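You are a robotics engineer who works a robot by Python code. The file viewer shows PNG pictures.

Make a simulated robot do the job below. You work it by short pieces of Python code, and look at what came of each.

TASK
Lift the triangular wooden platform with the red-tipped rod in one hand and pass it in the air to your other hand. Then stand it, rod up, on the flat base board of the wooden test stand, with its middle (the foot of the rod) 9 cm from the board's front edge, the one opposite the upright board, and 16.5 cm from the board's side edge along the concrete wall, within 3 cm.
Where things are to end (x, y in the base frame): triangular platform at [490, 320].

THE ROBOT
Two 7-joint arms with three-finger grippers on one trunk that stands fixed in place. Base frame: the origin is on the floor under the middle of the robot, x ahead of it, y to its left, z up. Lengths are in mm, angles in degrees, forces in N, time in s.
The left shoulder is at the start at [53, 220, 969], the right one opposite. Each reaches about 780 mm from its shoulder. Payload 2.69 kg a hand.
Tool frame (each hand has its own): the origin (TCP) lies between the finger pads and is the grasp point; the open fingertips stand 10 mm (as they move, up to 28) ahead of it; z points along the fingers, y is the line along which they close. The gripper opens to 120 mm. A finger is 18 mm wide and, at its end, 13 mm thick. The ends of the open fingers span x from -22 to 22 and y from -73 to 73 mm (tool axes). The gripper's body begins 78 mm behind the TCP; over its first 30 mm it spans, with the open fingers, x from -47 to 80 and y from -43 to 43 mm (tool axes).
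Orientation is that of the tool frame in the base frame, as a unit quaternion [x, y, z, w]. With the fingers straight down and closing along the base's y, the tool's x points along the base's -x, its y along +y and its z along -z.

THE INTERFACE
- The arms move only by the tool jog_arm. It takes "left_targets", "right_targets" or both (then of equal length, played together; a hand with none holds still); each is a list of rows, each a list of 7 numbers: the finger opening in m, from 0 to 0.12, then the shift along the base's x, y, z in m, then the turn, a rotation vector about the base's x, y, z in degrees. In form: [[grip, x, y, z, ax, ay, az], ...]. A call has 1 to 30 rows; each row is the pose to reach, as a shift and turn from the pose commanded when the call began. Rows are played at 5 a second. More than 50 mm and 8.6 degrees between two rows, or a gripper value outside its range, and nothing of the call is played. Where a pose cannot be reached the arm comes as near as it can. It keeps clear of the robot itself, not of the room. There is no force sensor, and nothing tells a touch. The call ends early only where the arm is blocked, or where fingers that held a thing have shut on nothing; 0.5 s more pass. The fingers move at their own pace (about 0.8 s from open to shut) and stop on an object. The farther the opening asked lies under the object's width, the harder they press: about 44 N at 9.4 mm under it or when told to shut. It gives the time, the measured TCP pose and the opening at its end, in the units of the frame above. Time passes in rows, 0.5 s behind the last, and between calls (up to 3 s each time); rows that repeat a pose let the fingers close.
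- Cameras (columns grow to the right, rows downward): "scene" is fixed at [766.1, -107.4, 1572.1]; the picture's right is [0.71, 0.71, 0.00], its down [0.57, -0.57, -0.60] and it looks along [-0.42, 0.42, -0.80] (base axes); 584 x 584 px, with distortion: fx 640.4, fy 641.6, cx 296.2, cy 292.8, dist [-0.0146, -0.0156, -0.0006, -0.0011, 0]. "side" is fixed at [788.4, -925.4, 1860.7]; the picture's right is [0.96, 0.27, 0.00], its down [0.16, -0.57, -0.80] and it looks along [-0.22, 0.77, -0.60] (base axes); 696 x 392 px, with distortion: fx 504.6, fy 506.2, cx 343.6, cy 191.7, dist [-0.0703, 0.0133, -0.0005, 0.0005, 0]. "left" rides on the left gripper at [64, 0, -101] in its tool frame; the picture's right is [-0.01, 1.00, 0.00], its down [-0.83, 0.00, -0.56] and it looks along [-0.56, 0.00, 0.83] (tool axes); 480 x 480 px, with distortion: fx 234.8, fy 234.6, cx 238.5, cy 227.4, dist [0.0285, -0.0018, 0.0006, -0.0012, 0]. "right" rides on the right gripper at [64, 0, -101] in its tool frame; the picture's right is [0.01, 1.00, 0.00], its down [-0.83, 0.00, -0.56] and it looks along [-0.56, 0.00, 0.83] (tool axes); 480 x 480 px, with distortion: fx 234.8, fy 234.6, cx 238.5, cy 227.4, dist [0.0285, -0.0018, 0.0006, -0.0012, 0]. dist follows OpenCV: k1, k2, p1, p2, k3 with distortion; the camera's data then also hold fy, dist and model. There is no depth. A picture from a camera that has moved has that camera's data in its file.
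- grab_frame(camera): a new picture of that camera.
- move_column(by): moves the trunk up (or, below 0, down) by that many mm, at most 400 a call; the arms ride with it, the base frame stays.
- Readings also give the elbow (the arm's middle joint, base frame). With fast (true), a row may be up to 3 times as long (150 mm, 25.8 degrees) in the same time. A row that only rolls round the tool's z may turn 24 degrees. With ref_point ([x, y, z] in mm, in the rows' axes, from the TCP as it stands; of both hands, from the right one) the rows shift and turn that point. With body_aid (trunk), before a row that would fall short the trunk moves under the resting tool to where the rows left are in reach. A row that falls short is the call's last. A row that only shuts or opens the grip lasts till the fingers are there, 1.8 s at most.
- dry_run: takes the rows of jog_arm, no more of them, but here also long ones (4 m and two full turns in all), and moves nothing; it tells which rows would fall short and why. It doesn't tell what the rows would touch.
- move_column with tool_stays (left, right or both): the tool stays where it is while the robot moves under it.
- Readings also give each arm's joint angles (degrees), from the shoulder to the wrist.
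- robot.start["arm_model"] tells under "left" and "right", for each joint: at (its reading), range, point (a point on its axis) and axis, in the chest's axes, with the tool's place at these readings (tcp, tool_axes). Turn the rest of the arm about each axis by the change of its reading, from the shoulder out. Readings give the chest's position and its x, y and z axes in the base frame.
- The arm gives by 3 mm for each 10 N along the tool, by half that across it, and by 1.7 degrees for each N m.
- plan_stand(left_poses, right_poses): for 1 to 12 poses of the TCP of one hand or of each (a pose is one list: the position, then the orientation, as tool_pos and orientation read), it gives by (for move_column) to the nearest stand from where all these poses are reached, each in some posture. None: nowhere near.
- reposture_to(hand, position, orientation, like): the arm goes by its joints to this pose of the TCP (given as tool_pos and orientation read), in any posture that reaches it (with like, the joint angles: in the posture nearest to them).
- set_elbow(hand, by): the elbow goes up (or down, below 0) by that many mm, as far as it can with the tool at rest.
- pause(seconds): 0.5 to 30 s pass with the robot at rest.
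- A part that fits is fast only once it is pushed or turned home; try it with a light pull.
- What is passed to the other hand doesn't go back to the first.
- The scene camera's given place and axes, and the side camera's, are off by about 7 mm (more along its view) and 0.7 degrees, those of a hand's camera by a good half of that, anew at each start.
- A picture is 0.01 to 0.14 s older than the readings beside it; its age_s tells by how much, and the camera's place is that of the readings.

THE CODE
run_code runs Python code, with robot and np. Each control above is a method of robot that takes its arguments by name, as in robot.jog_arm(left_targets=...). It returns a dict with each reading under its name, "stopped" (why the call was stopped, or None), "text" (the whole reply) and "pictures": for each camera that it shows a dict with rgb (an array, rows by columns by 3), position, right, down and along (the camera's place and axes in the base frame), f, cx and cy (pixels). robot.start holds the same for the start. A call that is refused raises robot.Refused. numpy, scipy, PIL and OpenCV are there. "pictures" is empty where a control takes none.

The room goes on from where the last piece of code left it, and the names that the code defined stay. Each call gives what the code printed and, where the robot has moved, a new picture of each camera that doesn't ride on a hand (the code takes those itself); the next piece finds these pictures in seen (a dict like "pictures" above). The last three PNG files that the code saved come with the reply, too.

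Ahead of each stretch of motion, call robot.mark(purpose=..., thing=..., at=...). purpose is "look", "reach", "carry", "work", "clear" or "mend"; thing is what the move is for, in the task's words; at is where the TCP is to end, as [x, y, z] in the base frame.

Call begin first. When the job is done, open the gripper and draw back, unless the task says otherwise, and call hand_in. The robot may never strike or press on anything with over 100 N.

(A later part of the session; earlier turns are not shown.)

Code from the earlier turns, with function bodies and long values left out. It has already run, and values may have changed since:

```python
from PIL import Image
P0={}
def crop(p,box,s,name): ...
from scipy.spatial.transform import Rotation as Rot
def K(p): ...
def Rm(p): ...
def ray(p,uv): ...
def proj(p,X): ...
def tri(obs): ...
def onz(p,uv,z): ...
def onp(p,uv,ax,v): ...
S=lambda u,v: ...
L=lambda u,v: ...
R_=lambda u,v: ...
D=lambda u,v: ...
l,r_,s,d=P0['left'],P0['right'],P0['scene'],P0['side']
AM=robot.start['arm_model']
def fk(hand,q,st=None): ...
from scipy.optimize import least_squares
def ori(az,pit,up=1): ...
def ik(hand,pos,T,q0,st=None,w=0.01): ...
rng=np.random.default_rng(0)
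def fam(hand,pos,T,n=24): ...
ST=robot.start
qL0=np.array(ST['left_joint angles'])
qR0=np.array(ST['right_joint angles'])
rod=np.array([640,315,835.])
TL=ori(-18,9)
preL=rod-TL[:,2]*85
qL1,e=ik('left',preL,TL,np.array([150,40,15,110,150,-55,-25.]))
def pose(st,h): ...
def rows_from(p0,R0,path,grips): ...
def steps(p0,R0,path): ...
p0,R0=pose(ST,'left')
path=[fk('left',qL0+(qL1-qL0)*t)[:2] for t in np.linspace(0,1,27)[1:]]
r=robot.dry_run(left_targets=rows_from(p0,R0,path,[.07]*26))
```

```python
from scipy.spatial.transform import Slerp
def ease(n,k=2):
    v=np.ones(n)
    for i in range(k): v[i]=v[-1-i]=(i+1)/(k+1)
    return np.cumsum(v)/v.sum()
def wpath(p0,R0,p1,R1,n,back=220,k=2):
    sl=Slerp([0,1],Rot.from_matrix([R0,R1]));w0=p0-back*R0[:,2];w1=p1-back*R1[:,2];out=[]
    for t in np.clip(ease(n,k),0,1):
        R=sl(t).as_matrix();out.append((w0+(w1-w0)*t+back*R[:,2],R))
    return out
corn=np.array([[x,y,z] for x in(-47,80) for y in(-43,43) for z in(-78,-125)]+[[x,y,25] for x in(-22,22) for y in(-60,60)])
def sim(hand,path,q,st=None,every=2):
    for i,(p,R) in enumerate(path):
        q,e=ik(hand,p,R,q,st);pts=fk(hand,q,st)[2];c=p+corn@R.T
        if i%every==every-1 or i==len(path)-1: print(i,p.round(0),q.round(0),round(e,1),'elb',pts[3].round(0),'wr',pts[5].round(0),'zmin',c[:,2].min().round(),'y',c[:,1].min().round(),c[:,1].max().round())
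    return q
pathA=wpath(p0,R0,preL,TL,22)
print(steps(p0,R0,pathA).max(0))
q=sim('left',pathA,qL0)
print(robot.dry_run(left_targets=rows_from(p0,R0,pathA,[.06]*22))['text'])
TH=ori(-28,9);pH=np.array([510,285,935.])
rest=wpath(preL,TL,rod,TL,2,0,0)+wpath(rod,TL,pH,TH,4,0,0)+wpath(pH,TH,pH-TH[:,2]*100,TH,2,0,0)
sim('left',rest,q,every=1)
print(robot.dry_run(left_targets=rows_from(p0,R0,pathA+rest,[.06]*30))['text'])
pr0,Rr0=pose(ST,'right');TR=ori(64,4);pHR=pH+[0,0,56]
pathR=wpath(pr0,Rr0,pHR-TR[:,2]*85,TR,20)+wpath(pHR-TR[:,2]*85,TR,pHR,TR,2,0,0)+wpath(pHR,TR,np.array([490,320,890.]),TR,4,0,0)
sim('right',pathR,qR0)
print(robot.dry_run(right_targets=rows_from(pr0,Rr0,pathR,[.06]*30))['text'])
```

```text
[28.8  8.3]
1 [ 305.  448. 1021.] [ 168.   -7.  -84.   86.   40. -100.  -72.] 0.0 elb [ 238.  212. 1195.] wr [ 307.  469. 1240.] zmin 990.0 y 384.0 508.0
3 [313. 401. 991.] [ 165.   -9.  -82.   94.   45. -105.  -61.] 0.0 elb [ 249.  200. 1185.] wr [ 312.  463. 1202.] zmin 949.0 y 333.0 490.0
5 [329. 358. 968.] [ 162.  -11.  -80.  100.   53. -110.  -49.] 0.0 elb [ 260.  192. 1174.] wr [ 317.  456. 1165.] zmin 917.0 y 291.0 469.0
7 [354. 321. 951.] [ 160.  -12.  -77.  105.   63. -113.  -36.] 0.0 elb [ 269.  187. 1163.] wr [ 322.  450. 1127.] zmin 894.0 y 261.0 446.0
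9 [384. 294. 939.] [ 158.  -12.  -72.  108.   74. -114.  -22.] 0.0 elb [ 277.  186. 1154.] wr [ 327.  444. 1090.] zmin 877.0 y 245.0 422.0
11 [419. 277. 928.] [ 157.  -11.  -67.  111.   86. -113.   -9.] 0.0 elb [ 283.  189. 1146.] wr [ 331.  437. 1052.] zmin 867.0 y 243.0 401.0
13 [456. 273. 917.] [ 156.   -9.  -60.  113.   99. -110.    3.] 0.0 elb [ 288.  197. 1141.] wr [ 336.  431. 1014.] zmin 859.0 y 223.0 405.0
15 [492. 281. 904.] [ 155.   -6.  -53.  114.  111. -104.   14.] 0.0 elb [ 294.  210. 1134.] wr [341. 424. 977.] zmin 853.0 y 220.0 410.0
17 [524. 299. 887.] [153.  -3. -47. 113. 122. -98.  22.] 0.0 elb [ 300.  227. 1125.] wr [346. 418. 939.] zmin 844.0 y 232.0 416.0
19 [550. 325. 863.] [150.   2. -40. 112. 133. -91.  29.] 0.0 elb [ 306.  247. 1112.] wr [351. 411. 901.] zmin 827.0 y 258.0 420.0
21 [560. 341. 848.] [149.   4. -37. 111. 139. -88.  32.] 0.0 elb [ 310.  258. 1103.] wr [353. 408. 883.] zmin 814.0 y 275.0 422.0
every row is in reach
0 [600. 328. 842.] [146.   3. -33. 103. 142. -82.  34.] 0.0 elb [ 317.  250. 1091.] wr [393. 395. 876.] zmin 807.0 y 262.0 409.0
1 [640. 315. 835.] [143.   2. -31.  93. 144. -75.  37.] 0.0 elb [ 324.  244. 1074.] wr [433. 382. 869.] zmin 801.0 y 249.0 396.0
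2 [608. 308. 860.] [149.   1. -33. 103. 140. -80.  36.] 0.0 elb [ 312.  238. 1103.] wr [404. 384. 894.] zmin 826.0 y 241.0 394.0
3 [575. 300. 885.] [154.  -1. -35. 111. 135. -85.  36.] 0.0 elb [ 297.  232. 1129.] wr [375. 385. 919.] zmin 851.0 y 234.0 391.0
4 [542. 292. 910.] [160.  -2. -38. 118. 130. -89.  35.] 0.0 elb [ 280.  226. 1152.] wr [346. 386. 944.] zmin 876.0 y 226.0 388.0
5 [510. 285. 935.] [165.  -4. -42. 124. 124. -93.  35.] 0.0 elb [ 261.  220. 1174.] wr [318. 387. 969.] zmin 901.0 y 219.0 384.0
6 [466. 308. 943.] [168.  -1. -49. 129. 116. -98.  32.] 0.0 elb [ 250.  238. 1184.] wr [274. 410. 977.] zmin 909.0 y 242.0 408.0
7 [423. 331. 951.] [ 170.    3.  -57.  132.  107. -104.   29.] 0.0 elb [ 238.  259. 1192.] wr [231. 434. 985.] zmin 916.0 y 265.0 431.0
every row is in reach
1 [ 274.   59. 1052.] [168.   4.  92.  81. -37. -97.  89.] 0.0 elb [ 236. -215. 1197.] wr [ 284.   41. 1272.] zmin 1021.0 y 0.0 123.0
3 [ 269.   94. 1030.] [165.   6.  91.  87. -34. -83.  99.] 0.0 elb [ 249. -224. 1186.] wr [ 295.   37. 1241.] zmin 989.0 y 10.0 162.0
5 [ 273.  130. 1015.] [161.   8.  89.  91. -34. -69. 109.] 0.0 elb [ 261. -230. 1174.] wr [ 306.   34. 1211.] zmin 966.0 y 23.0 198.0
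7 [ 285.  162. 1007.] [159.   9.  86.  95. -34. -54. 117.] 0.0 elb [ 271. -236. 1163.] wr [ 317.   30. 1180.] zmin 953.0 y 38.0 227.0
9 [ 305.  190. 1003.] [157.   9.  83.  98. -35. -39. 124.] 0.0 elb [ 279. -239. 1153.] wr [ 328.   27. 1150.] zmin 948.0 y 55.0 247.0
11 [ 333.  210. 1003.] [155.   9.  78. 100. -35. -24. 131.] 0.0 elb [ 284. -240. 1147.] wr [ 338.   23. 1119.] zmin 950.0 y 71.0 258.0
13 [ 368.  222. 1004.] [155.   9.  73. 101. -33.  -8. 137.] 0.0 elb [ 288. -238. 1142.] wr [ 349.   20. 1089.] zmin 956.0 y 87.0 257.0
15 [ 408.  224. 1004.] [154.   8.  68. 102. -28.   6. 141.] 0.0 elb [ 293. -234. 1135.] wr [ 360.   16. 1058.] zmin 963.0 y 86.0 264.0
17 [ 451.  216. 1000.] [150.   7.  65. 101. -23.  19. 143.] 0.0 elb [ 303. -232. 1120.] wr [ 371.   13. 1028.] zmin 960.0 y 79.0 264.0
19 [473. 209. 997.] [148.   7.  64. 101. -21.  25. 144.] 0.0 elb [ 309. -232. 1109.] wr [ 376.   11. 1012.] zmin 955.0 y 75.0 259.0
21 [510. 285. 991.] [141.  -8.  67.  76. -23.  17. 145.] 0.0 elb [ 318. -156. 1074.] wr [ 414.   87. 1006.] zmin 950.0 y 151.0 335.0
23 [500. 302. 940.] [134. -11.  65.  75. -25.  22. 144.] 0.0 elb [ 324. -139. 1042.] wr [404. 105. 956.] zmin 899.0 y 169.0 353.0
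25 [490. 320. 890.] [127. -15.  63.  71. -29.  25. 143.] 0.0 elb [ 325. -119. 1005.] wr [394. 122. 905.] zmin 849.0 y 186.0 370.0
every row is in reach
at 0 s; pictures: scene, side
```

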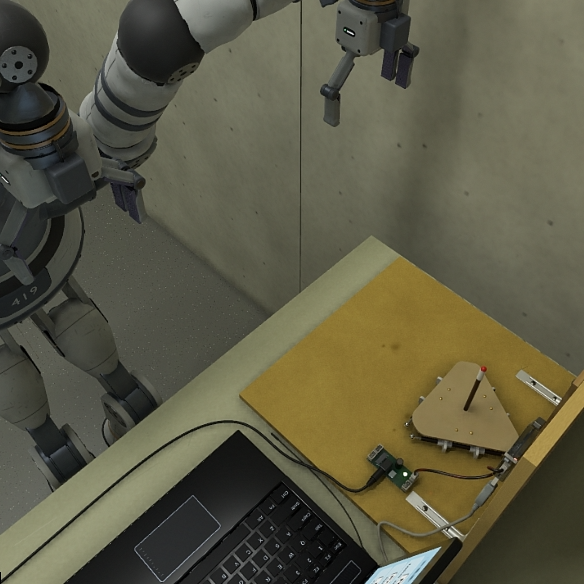

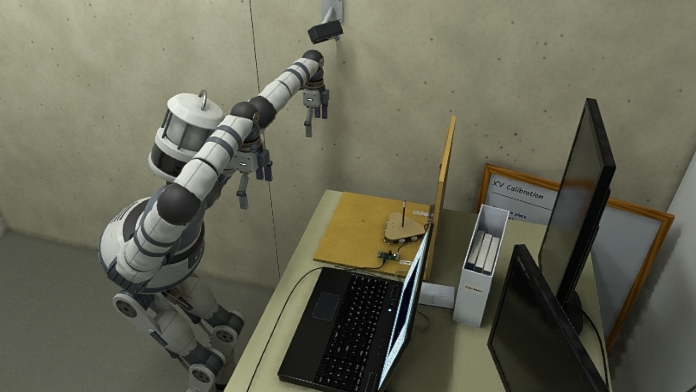

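```python
robot.mark(purpose='reach',thing='triangular wooden platform',at=rod.tolist())
g=np.linspace(.12,.05,13)[1:].tolist()+[.05]*10
st=robot.jog_arm(left_targets=rows_from(p0,R0,pathA,g))
print(st['text'])
cmdL=(preL.copy(),TL.copy())
l1=robot.grab_frame(camera='left')['pictures']['left']
crop(l1,(0,0,480,480),2,'c1.png')
print(proj(l1,[[640,315,803],[640,315,883],[640,315,908]]))
```

```text
clock: 4.8
left_tool_pos: [561.8, 340.8, 847.4]
left_orientation: [0.751, -0.116, 0.642, 0.101]
left_gripper_width: 50.3
left_joint angles: [151.8, 8.5, -32.7, 110.6, 135.6, -84.3, 27.6]
left_elbow: [300.0, 279.7, 1112.7]
right_tool_pos: [278.5, 42.7, 1066.4]
right_orientation: [0.001, 1.0, 0.001, 0.001]
right_gripper_width: 119.8
right_joint angles: [169.6, 3.4, 92.7, 78.2, -38.3, -103.6, 82.9]
right_elbow: [228.1, -207.4, 1204.1]
left joints allow a turn about the tool's z of: [230.0, -250.0]
trunk travel left (down, up): [-341.0, 97.0]
chest position: [34.7, -0.1, 977.8]
chest axes: [[0.8922, 0.0, -0.4517], [0.0, 1.0, 0.0], [0.4517, 0.0, 0.8922]]
[[239.9 198. ]
 [240.   99. ]
 [240.1  51.3]]
at 5 s; pictures: scene, side, c1.png
```

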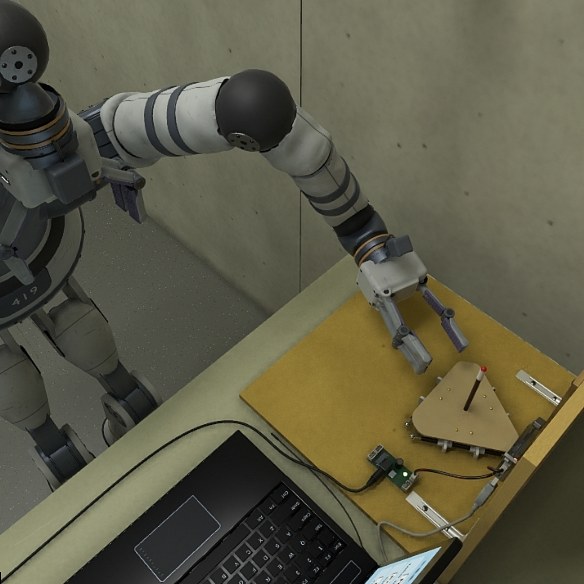

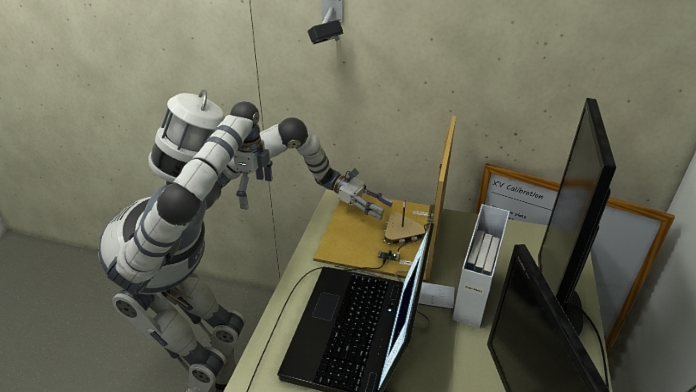

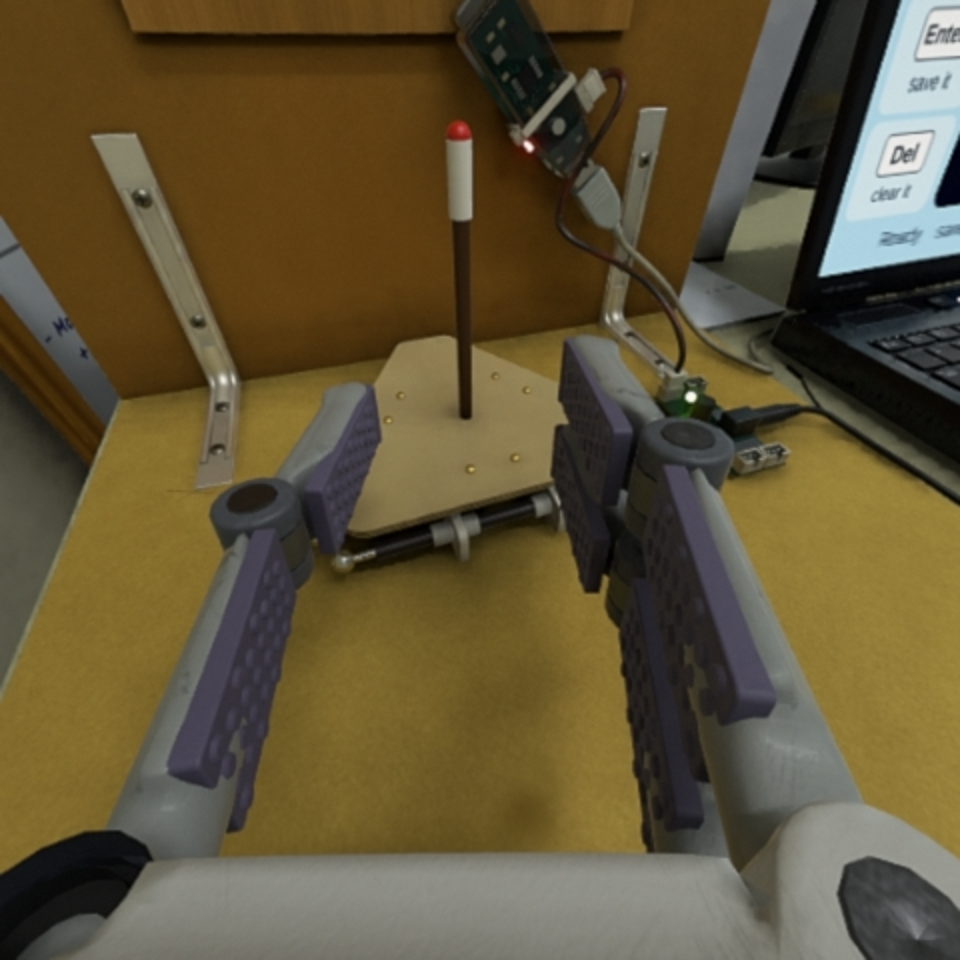

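```python
s1,d1=seen['scene'],seen['side']
st1=st
r1=robot.grab_frame(camera='right')['pictures']['right']
crop(l1,(140,150,340,310),6,'c1.png')
crop(s1,(350,270,510,430),6,'c2.png')
crop(l1,(200,40,360,220),6,'c3.png')
```

```text
at 5 s; pictures: c1.png, c2.png, c3.png
```

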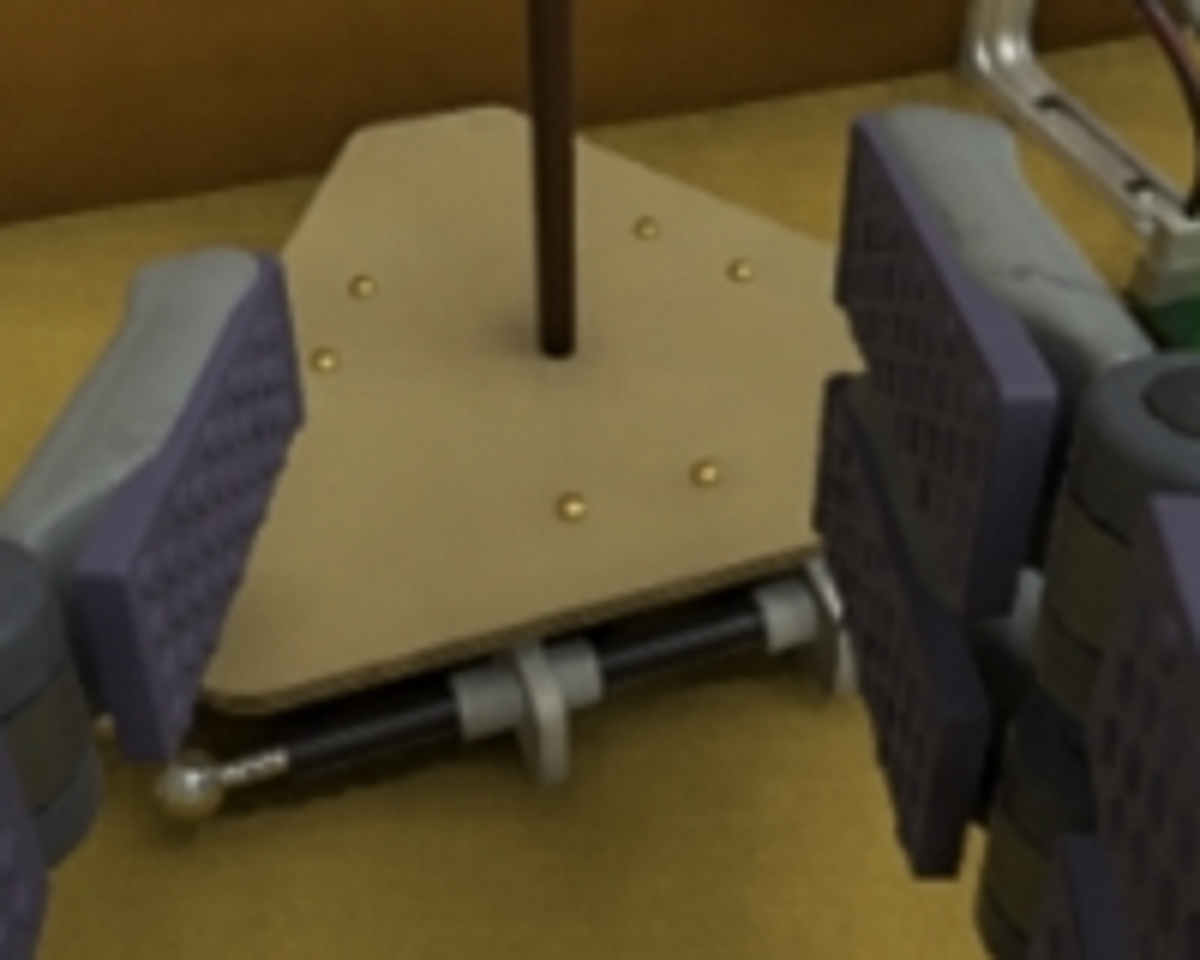

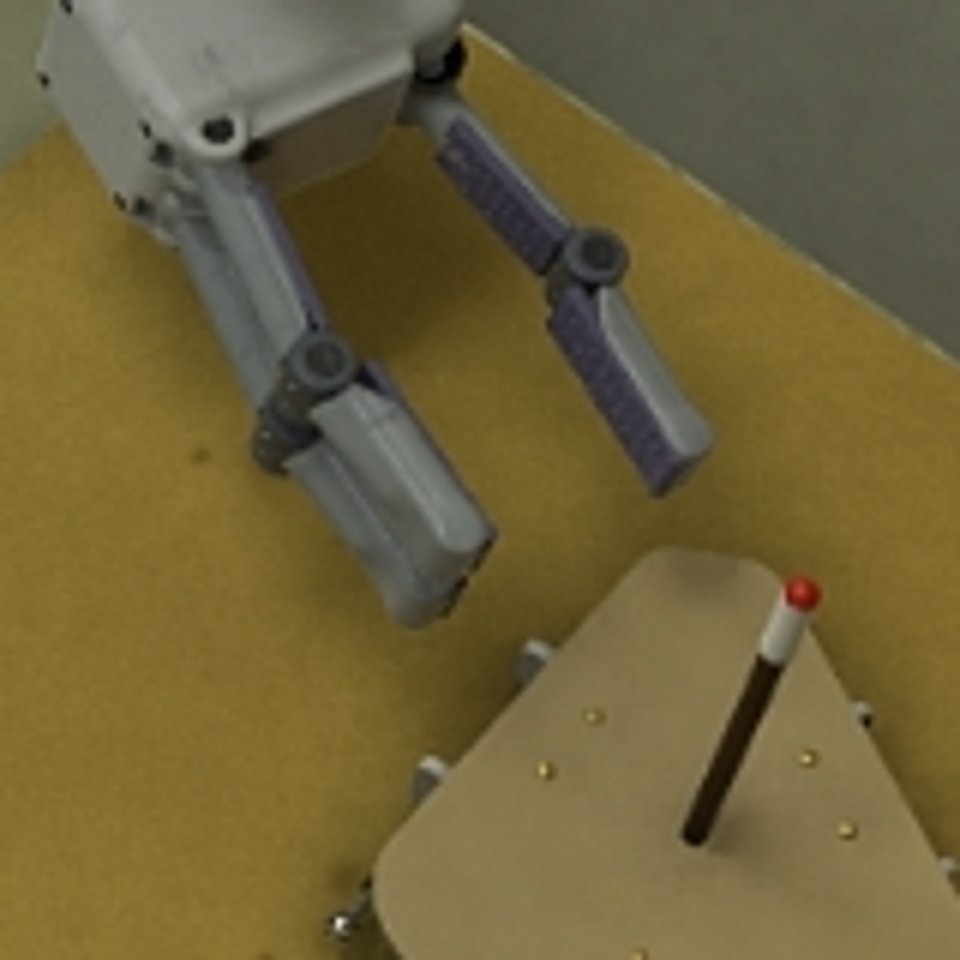

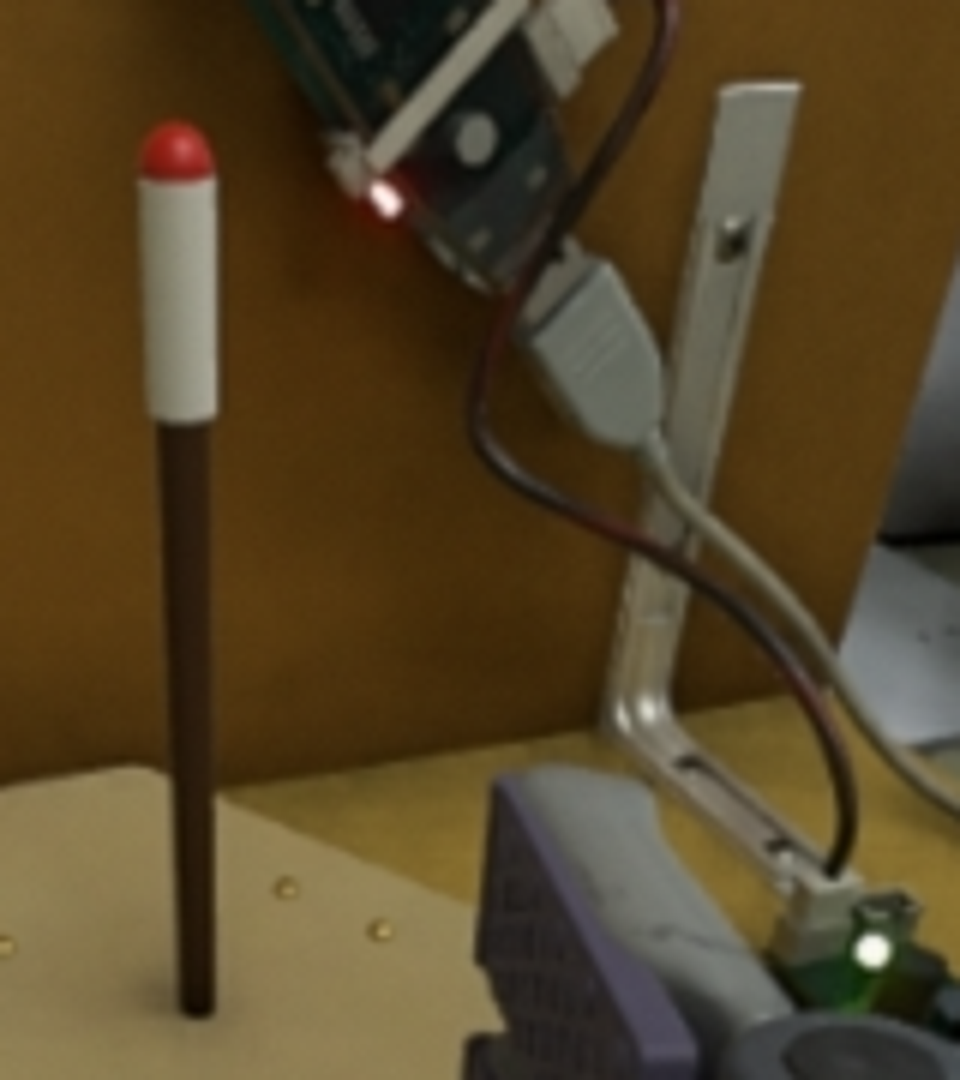

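```python
def two(p,name):
    a=Image.fromarray(p['rgb']).crop((10,170,140,340)).resize((650,850),Image.BICUBIC)
    b=Image.fromarray(p['rgb']).crop((335,170,465,340)).resize((650,850),Image.BICUBIC)
    im=Image.new('RGB',(1300,850));im.paste(a,(0,0));im.paste(b,(650,0))
    Image.fromarray((255*(np.array(im)/255)**.65).astype('uint8')).save(name)
two(P0['left'],'c1.png');two(P0['right'],'c2.png')
crop(r1,(240,160,480,400),4,'c3.png')
```

```text
at 5 s; pictures: c1.png, c2.png, c3.png
```

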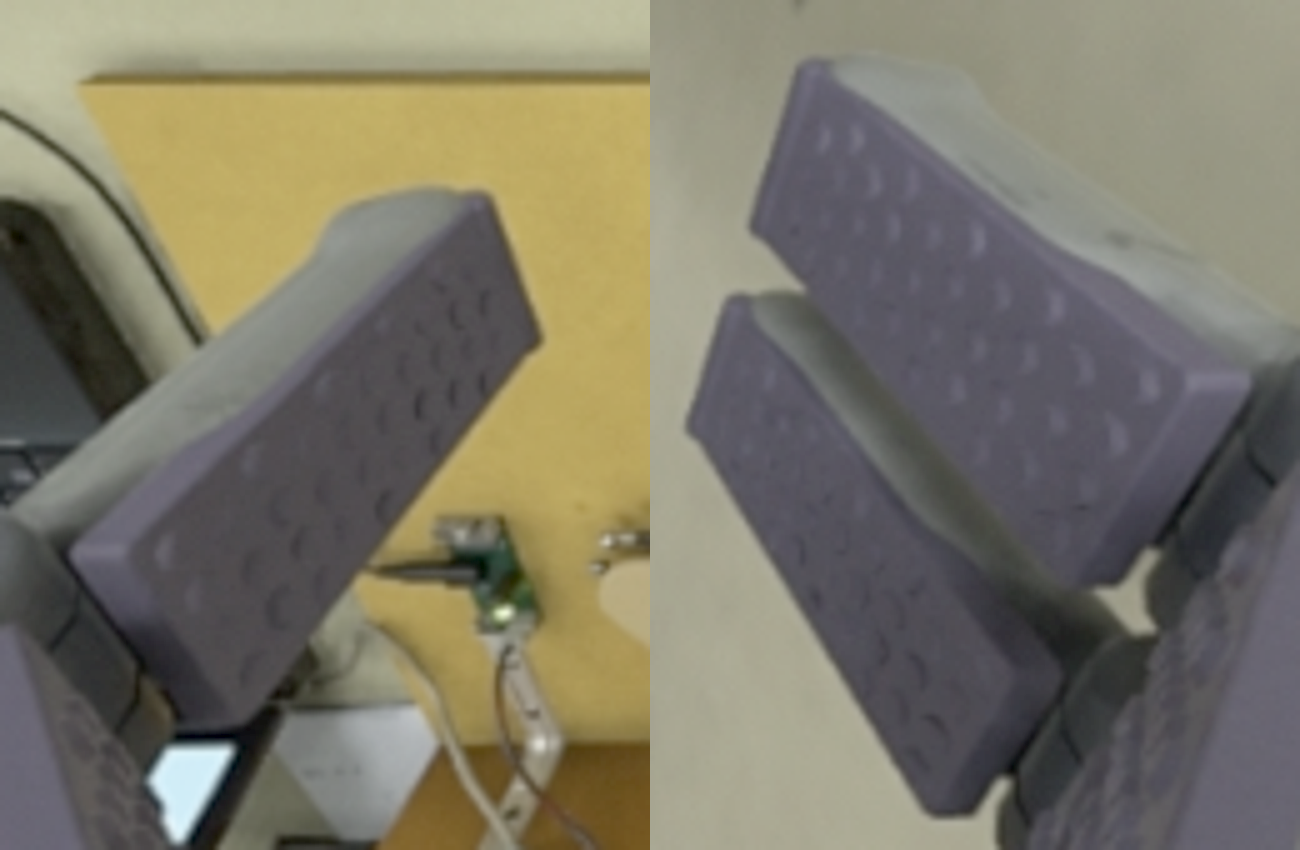

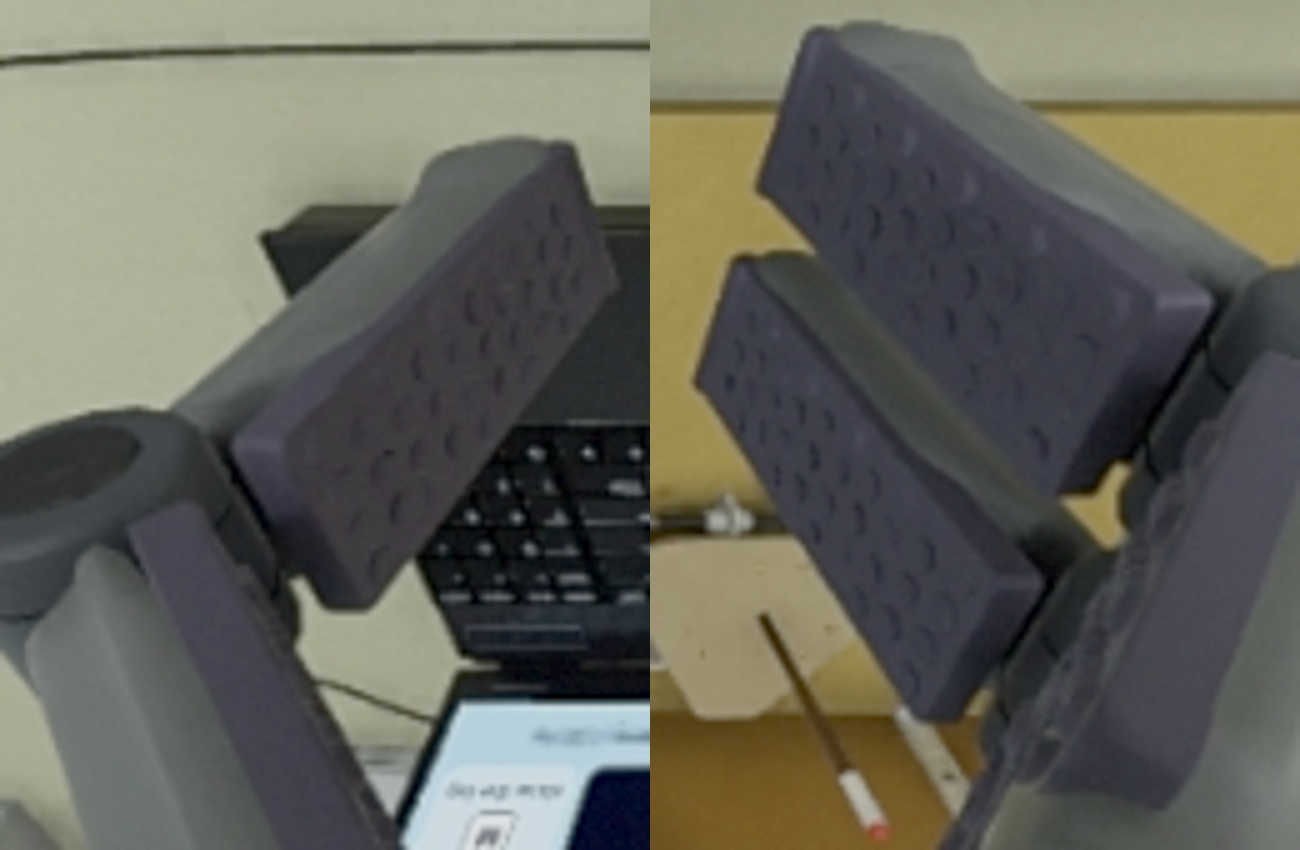

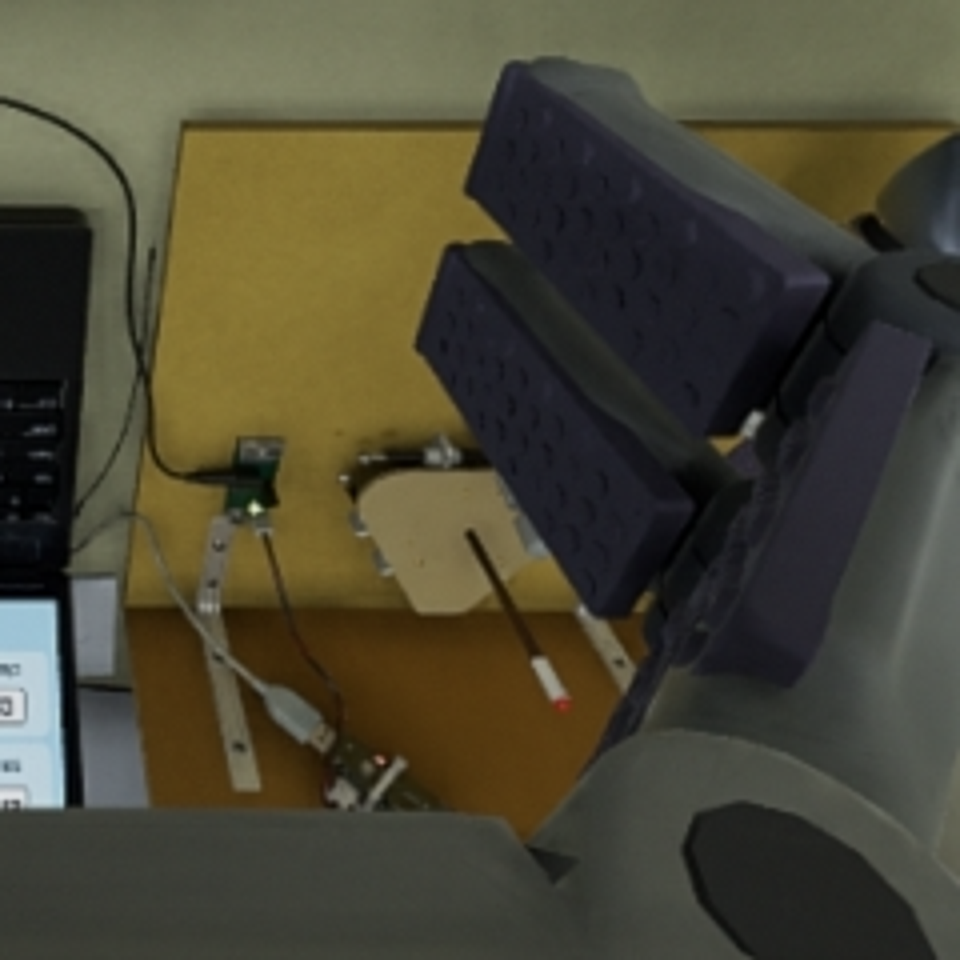

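```python
def mk(p,name,x0,y0,s):
    p['name']=name
    return lambda u,v:(p,(x0+u/s-.5,y0+v/s-.5))
for c in P0: P0[c]['name']=c
La=mk(l1,'left',140,150,6);Lb=mk(l1,'left',200,40,6);Lf=mk(l1,'left',0,0,2);Sa=mk(s1,'scene',350,270,6)
Sf=mk(P0['scene'],'scene',0,0,2);Df=mk(P0['side'],'side',0,0,2);L0f=mk(P0['left'],'left',0,0,2)
Lt=mk(P0['left'],'left',10,170,5);Lg=mk(P0['left'],'left',335-130,170,5)
Rt=mk(P0['right'],'right',10,170,5);Rg=mk(P0['right'],'right',335-130,170,5);Rb=mk(r1,'right',240,160,4)
OBS={
'tip':[S(498,194),L(418,611),R_(774,674),D(628,245),Lb(177,163)],
'wb':[S(475,248),L(444,530),R_(735,592),D(625,282),Lb(183,415)],
'foot':[S(409,396),L(514,318),R_(614,374),D(617,399),La(558,347)],
'led':[S(106,720),L(183,286),R_(237,329),D(569,570),Lb(872,950)],
'led2':[S(657,646),L(313,697),R_(455,771),Lb(385,200)],
'b1':[S(112,472),L(309,199),R_(430,241),D(508,485)],
'b3':[L(682,185),La(190,786)],
's1':[S(325,297),L(523,252),La(572,507)],
's2':[S(285,342),L(465,254),La(706,472)],
's3':[S(503,332),L(614,330),La(325,359)],
's4':[S(536,392),L(597,362),La(363,286)],
's5':[S(363,499),L(425,339),La(741,270)],
's6':[S(436,515),L(461,365),La(647,228)],
'FR':[Sf(479,790),Lt(79,84),Rb(184,127),D(80,592)],
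'FL':[Sf(801,514),L0f(489,373),D(263,190)],
'TC':[Sf(743,471),L0f(504,277),D(158,178)],
'k1':[S(747,265),L(845,337),Lf(219,449)],
'k2':[S(853,342),L(849,397),Lf(222,407)],
'k3':[L(833,668),Lf(142,198)],
'k4':[L(120,680),R_(208,745),Lb(733,238)],
}
pL0,RL0=pose(ST,'left');pR0,RR0=pose(ST,'right');pL1,RL1=pose(st1,'left')
# finger pad tip corners: (obs, tcp, R, x, y, index of tip z)
FO=[(Lt(490,194),pL0,RL0,9,-59.9,0),(Lt(543,342),pL0,RL0,-9,-59.9,0),(Lg(801,60),pL0,RL0,22,59.9,0),(Lg(750,228),pL0,RL0,4,59.9,0),(Lg(728,297),pL0,RL0,-4,59.9,0),(Lg(686,428),pL0,RL0,-22,59.9,0),
(Rt(572,142),pR0,RR0,9,-59.9,0),(Rt(620,287),pR0,RR0,-9,-59.9,0),(Rg(809,28),pR0,RR0,22,59.9,0),(Rg(756,190),pR0,RR0,4,59.9,0),(Rg(735,257),pR0,RR0,-4,59.9,0),(Rg(694,383),pR0,RR0,-22,59.9,0),
(La(281,256),pL1,RL1,9,-25.1,1),(La(305,420),pL1,RL1,-9,-25.1,1),(La(855,117),pL1,RL1,22,25.1,1),(La(835,300),pL1,RL1,4,25.1,1),(La(827,376),pL1,RL1,-4,25.1,1),(La(812,525),pL1,RL1,-22,25.1,1),
(Sa(657,497),pL1,RL1,-9,-25.1,1),(Sa(497,535),pL1,RL1,22,25.1,1)]
CN=['scene','side','left','right']
def corr(p,o=None,name=None):
    o=OFF[name or p['name']] if o is None else o
    R=Rm(p);R2=R@Rot.from_rotvec(np.radians(o[3:])).as_matrix()
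    return dict(p,position=np.array(p['position'])+R@o[:3],right=R2[:,0],down=R2[:,1],along=R2[:,2])
def ba():
    keys=list(OBS);X0=np.array([tri(OBS[k])[0] for k in keys])
    def f(x):
        o=dict(zip(CN,x[:24].reshape(4,6)));zt=x[24:26];X=x[26:].reshape(-1,3);res=[]
        for k,Xk in zip(keys,X):
            for p,uv in OBS[k]: res+=list((proj(corr(p,o[p['name']]),Xk)[0]-uv)/.6)
        for (p,uv),t,R,a,b,i in FO: res+=list((proj(corr(p,o[p['name']]),t+R@[a,b,zt[i]])[0]-uv)/1.)
        for c in CN: res+=list(o[c]/([6]*3+[.6]*3 if c in CN[:2] else [3]*3+[.35]*3))
        res.append((zt[0]-10)/1.)
        return np.array(res)
    s=least_squares(f,np.r_[np.zeros(24),10,25,X0.ravel()])
    print('rms',np.sqrt(np.mean(s.fun**2)),'max',abs(s.fun).max(),'tipz',s.x[24:26])
    return dict(zip(CN,s.x[:24].reshape(4,6))),dict(zip(keys,s.x[26:].reshape(-1,3)))
OFF,PT=ba()
for k,v in OFF.items(): print(k,v.round(2).tolist())
for k,v in PT.items(): print(k,v)
```

```text
rms 0.5663820992382002 max 2.383213088794808 tipz [ 8.8 23.8]
scene [-8.84, 4.3, 2.93, 0.3, -0.16, 0.39]
side [1.54, 0.19, 0.68, -0.25, 0.11, 0.25]
left [4.09, -4.58, 7.15, -0.03, -0.04, -0.01]
right [-0.31, -0.21, 2.42, -0.02, 0.08, -0.16]
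tip [641.5 317.2 900.4]
wb [641.7 317.1 877.4]
foot [641.6 317.3 796.7]
led [638.7 196.9 782.3]
led2 [731.1 257.5 879.9]
b1 [596.3 251.5 782.6]
b3 [592.2 378.9 780.7]
s1 [608.  325.5 797. ]
s2 [608.5 306.6 797.4]
s3 [648.6 350.7 797. ]
s4 [665.2 341.9 797. ]
s5 [650.7 284.3 797.4]
s6 [666.9 294.2 797. ]
FR [399.4 128.8 769.2]
FL [399.2 482.9 769.6]
TC [327.3 494.7 756.4]
k1 [682.  429.7 773.4]
k2 [716.4 430.1 774.1]
k3 [739.  429.8 867.9]
k4 [741.  183.5 867.8]
at 5 s; pictures: none, as the robot has not moved
```

```python
gL=np.array([641.6,317.2,827.3])-TL[:,2]*6
robot.mark(purpose='reach',thing='triangular wooden platform',at=gL.round(1).tolist())
dv=(gL-pL1)/1000
rows=[[g]+(dv*t).tolist()+[0,0,0] for g,t in [(.05,.15),(.045,.42),(.04,.69),(.035,.9),(.03,1),(0,1)]]
st=robot.jog_arm(left_targets=rows);print(st['text']);st2=st
l2=robot.grab_frame(camera='left')['pictures']['left'];l2['name']='left'
s2=robot.grab_frame(camera='scene')['pictures']['scene'];s2['name']='scene'
crop(l2,(0,0,480,480),2,'c1.png');crop(s2,(384,330,584,530),5,'c2.png')
```

```text
clock: 6.9
left_tool_pos: [635.5, 317.9, 829.5]
left_orientation: [0.752, -0.119, 0.641, 0.103]
left_gripper_width: 5.4
left_joint angles: [144.2, 5.8, -27.1, 94.0, 141.2, -73.6, 32.8]
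left_elbow: [318.2, 264.1, 1081.3]
right_tool_pos: [278.5, 42.6, 1066.4]
right_orientation: [0.001, 1.0, 0.001, 0.0]
right_gripper_width: 119.8
right_joint angles: [169.6, 3.4, 92.7, 78.2, -38.3, -103.6, 82.9]
right_elbow: [228.1, -207.4, 1204.1]
left joints allow a turn about the tool's z of: [230.0, -250.0]
trunk travel left (down, up): [-341.0, 97.0]
chest position: [34.5, -0.2, 978.2]
chest axes: [[0.8925, 0.0, -0.451], [0.0, 1.0, 0.0001], [0.451, -0.0001, 0.8925]]
at 7 s; pictures: scene, side, c1.png, c2.png
```

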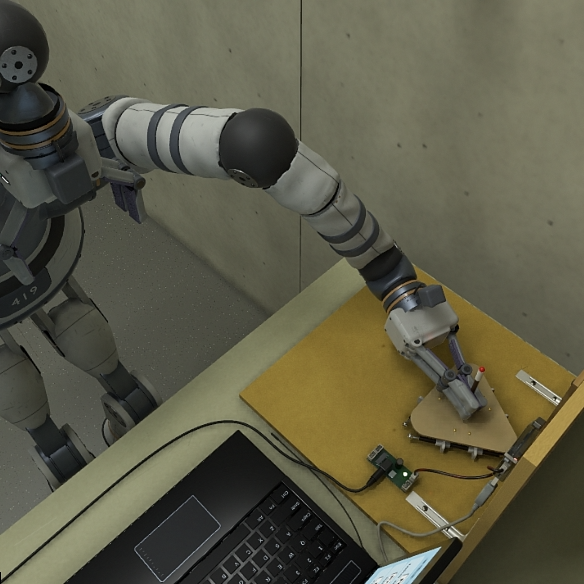

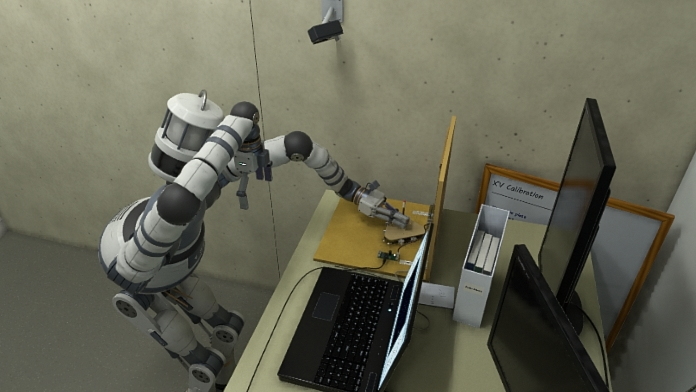

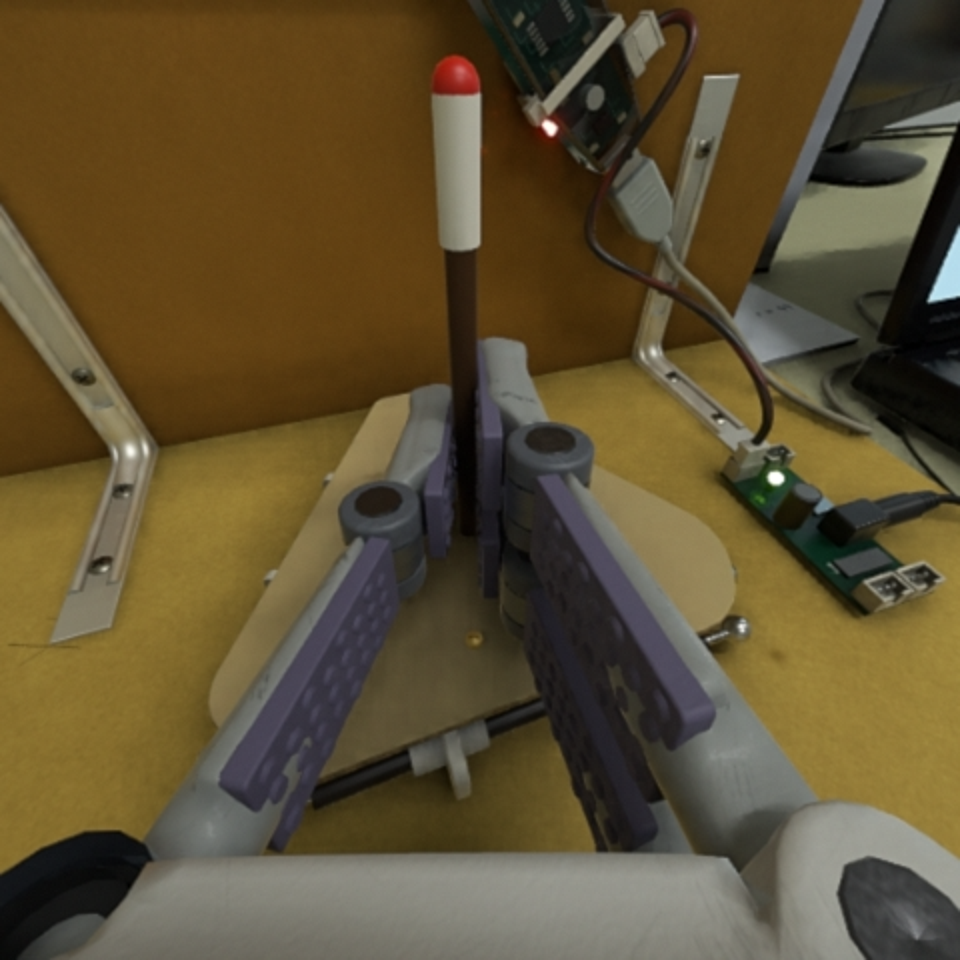

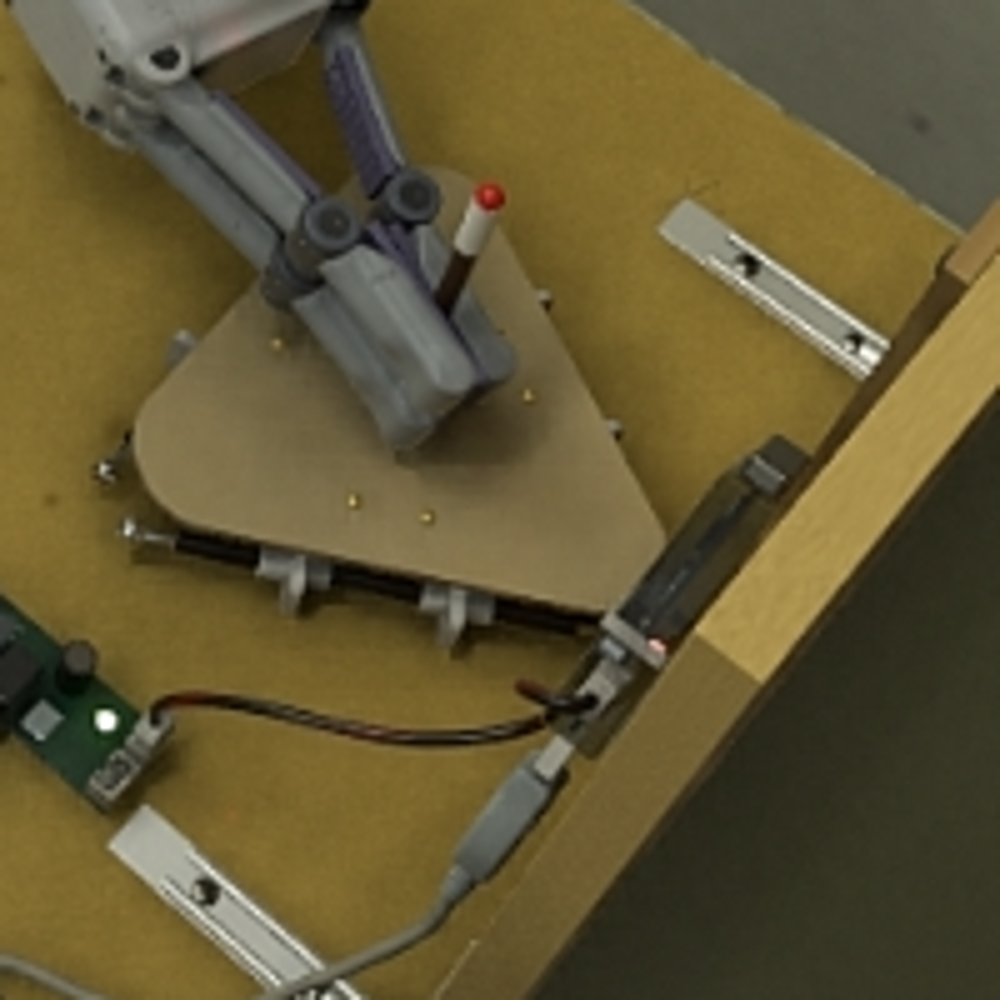

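```python
pL2,RL2=pose(st2,'left');pR2,RR2=pose(st2,'right')
TH=Rot.from_euler('z',-10,degrees=True).as_matrix()@RL2
pH=np.array([505,290,935.]);TR=ori(62,3)
rodH=pH+TH[:,2]*5
gR=rodH+[0,0,52]-TR[:,2]*6
preR=gR-TR[:,2]*85
N=20
ts=ease(N,3);B=[pL2,pL2+[-4,0,75],pH+[60,10,0],pH]
slL=Slerp([0,1],Rot.from_matrix([RL2,TH]))
pathL=[((1-t)**3*B[0]+3*t*(1-t)**2*B[1]+3*t*t*(1-t)*B[2]+t**3*B[3],slL(min(1,max(0,(t-.2)/.8))).as_matrix()) for t in ts]
pathR=wpath(pR2,RR2,preR,TR,N)
print(steps(pL2,RL2,pathL).max(0),steps(pR2,RR2,pathR).max(0))
from scipy.spatial import cKDTree
def cloud(p,R,op):
    b=np.mgrid[-47:81:9,-43:44:8.6,-200:-77:10.1].reshape(3,-1).T
    h=op/2+20
    f=np.mgrid[-23:24:7.6,-h:h+1:h/4,-78:29:8.1].reshape(3,-1).T
    return p+np.r_[b,f]@R.T
gRr=np.linspace(.12,.04,11)[1:].tolist()+[.04]*10
for (a,A),(b,Bm),g in zip(pathL,pathR,gRr):
    print(a,b,cKDTree(cloud(a,A,6)).query(cloud(b,Bm,g*1000))[0].min().round())
rl=rows_from(pL2,RL2,pathL,[0]*N);rr=rows_from(pR2,RR2,pathR,gRr)
ext=wpath(preR,TR,gR,TR,4,0,0)
print(robot.dry_run(left_targets=rl+[rl[-1]]*5,right_targets=rr+rows_from(pR2,RR2,ext+ext[-1:],[.04,.04,.035,.03,.006]))['text'])
```

```text
[11.9  0.7] [22.2  7.6]
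[635.3 317.9 832.8] [ 276.5   48.3 1061.3] 272.0
[634.6 317.8 839.2] [ 273.    59.9 1051.7] 262.0
[633.  317.5 848.3] [ 269.3   77.8 1039.1] 245.0
[629.9 316.8 859.7] [ 267.6   96.1 1028.5] 227.0
[625.7 315.8 870.3] [ 268.   114.3 1019.9] 209.0
[620.5 314.6 880. ] [ 270.4  132.1 1013.1] 194.0
[614.3 313.2 888.8] [ 275.1  149.2 1007.9] 177.0
[607.4 311.5 896.8] [ 282.   165.3 1004.3] 161.0
[599.6 309.7 904. ] [ 290.9  180.  1001.8] 144.0
[591.2 307.7 910.4] [ 302.   193.1 1000.5] 127.0
[582.3 305.6 916. ] [315.  204.2 999.9] 105.0
[572.8 303.5 920.8] [329.8 213.3 999.8] 87.0
[562.9 301.3 924.9] [346.3 220.1 999.9] 72.0
[552.7 299.1 928.3] [ 364.2  224.4 1000.1] 59.0
[542.3 297.  931. ] [383.4 226.2 999.9] 47.0
[531.7 294.8 933. ] [403.4 225.4 999.2] 37.0
[521.  292.8 934.3] [424.2 222.  997.6] 35.0
[513.  291.4 934.8] [445.4 216.  994.9] 29.0
[507.7 290.4 935. ] [459.6 210.5 992.5] 31.0
[505. 290. 935.] [466.7 207.4 991. ] 38.0
every row is in reach
at 7 s; pictures: scene, side
```

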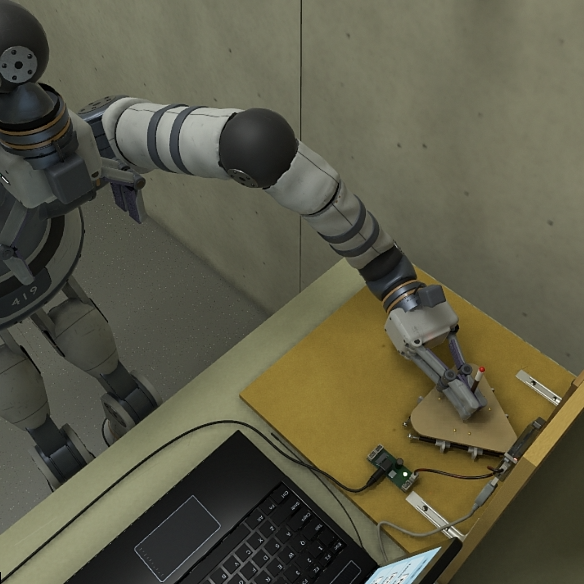

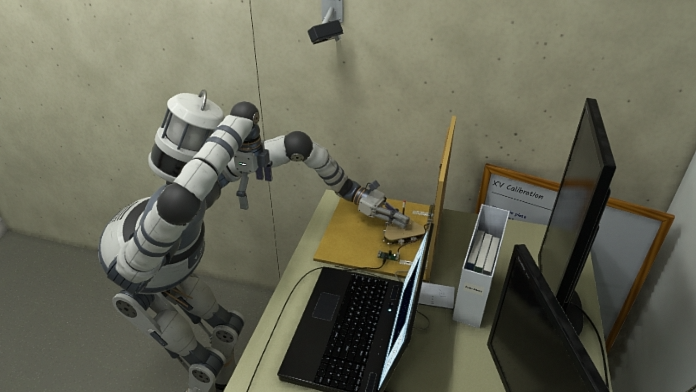

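```python
pathR=wpath(pR2,RR2,preR,TR,N,back=120)
rr=rows_from(pR2,RR2,pathR,gRr)
dmin=min(cKDTree(cloud(a,A,6)).query(cloud(b,Bm,g*1000))[0].min() for (a,A),(b,Bm),g in zip(pathL,pathR,gRr))
t=robot.dry_run(left_targets=rl,right_targets=rr)['text'];print(dmin,t)
assert dmin>28 and t.startswith('every row')
robot.mark(purpose='carry',thing='triangular wooden platform',at=pH.tolist())
st=robot.jog_arm(left_targets=rl,right_targets=rr);print(st['text']);st3=st
def grab(c):
    p=robot.grab_frame(camera=c)['pictures'][c];p['name']=c;return p
l3,r3,s3,d3=[grab(c) for c in ['left','right','scene','side']]
crop(l3,(0,0,480,480),2,'c1.png');crop(r3,(0,0,480,480),2,'c2.png');crop(s3,(260,200,500,440),4,'c3.png')
```

```text
33.892743207146644 every row is in reach
clock: 11.4
left_tool_pos: [504.6, 289.8, 933.4]
left_orientation: [0.738, -0.182, 0.63, 0.156]
left_gripper_width: 5.4
left_joint angles: [164.9, -3.9, -43.6, 124.6, 123.6, -94.3, 35.4]
left_elbow: [261.9, 218.7, 1171.1]
right_tool_pos: [467.3, 207.7, 991.9]
right_orientation: [0.622, 0.375, 0.59, -0.353]
right_gripper_width: 39.9
right_joint angles: [149.9, 5.8, 62.0, 103.9, -18.5, 31.3, 143.9]
right_elbow: [306.1, -226.7, 1115.8]
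left joints allow a turn about the tool's z of: [220.0, -140.0]
right joints allow a turn about the tool's z of: [170.0, -350.0]
trunk travel left (down, up): [-341.0, 97.0]
chest position: [34.5, -0.1, 977.6]
chest axes: [[0.8921, 0.0, -0.4519], [0.0, 1.0, 0.0], [0.4519, 0.0, 0.8921]]
at 11 s; pictures: scene, side, c1.png, c2.png, c3.png
```

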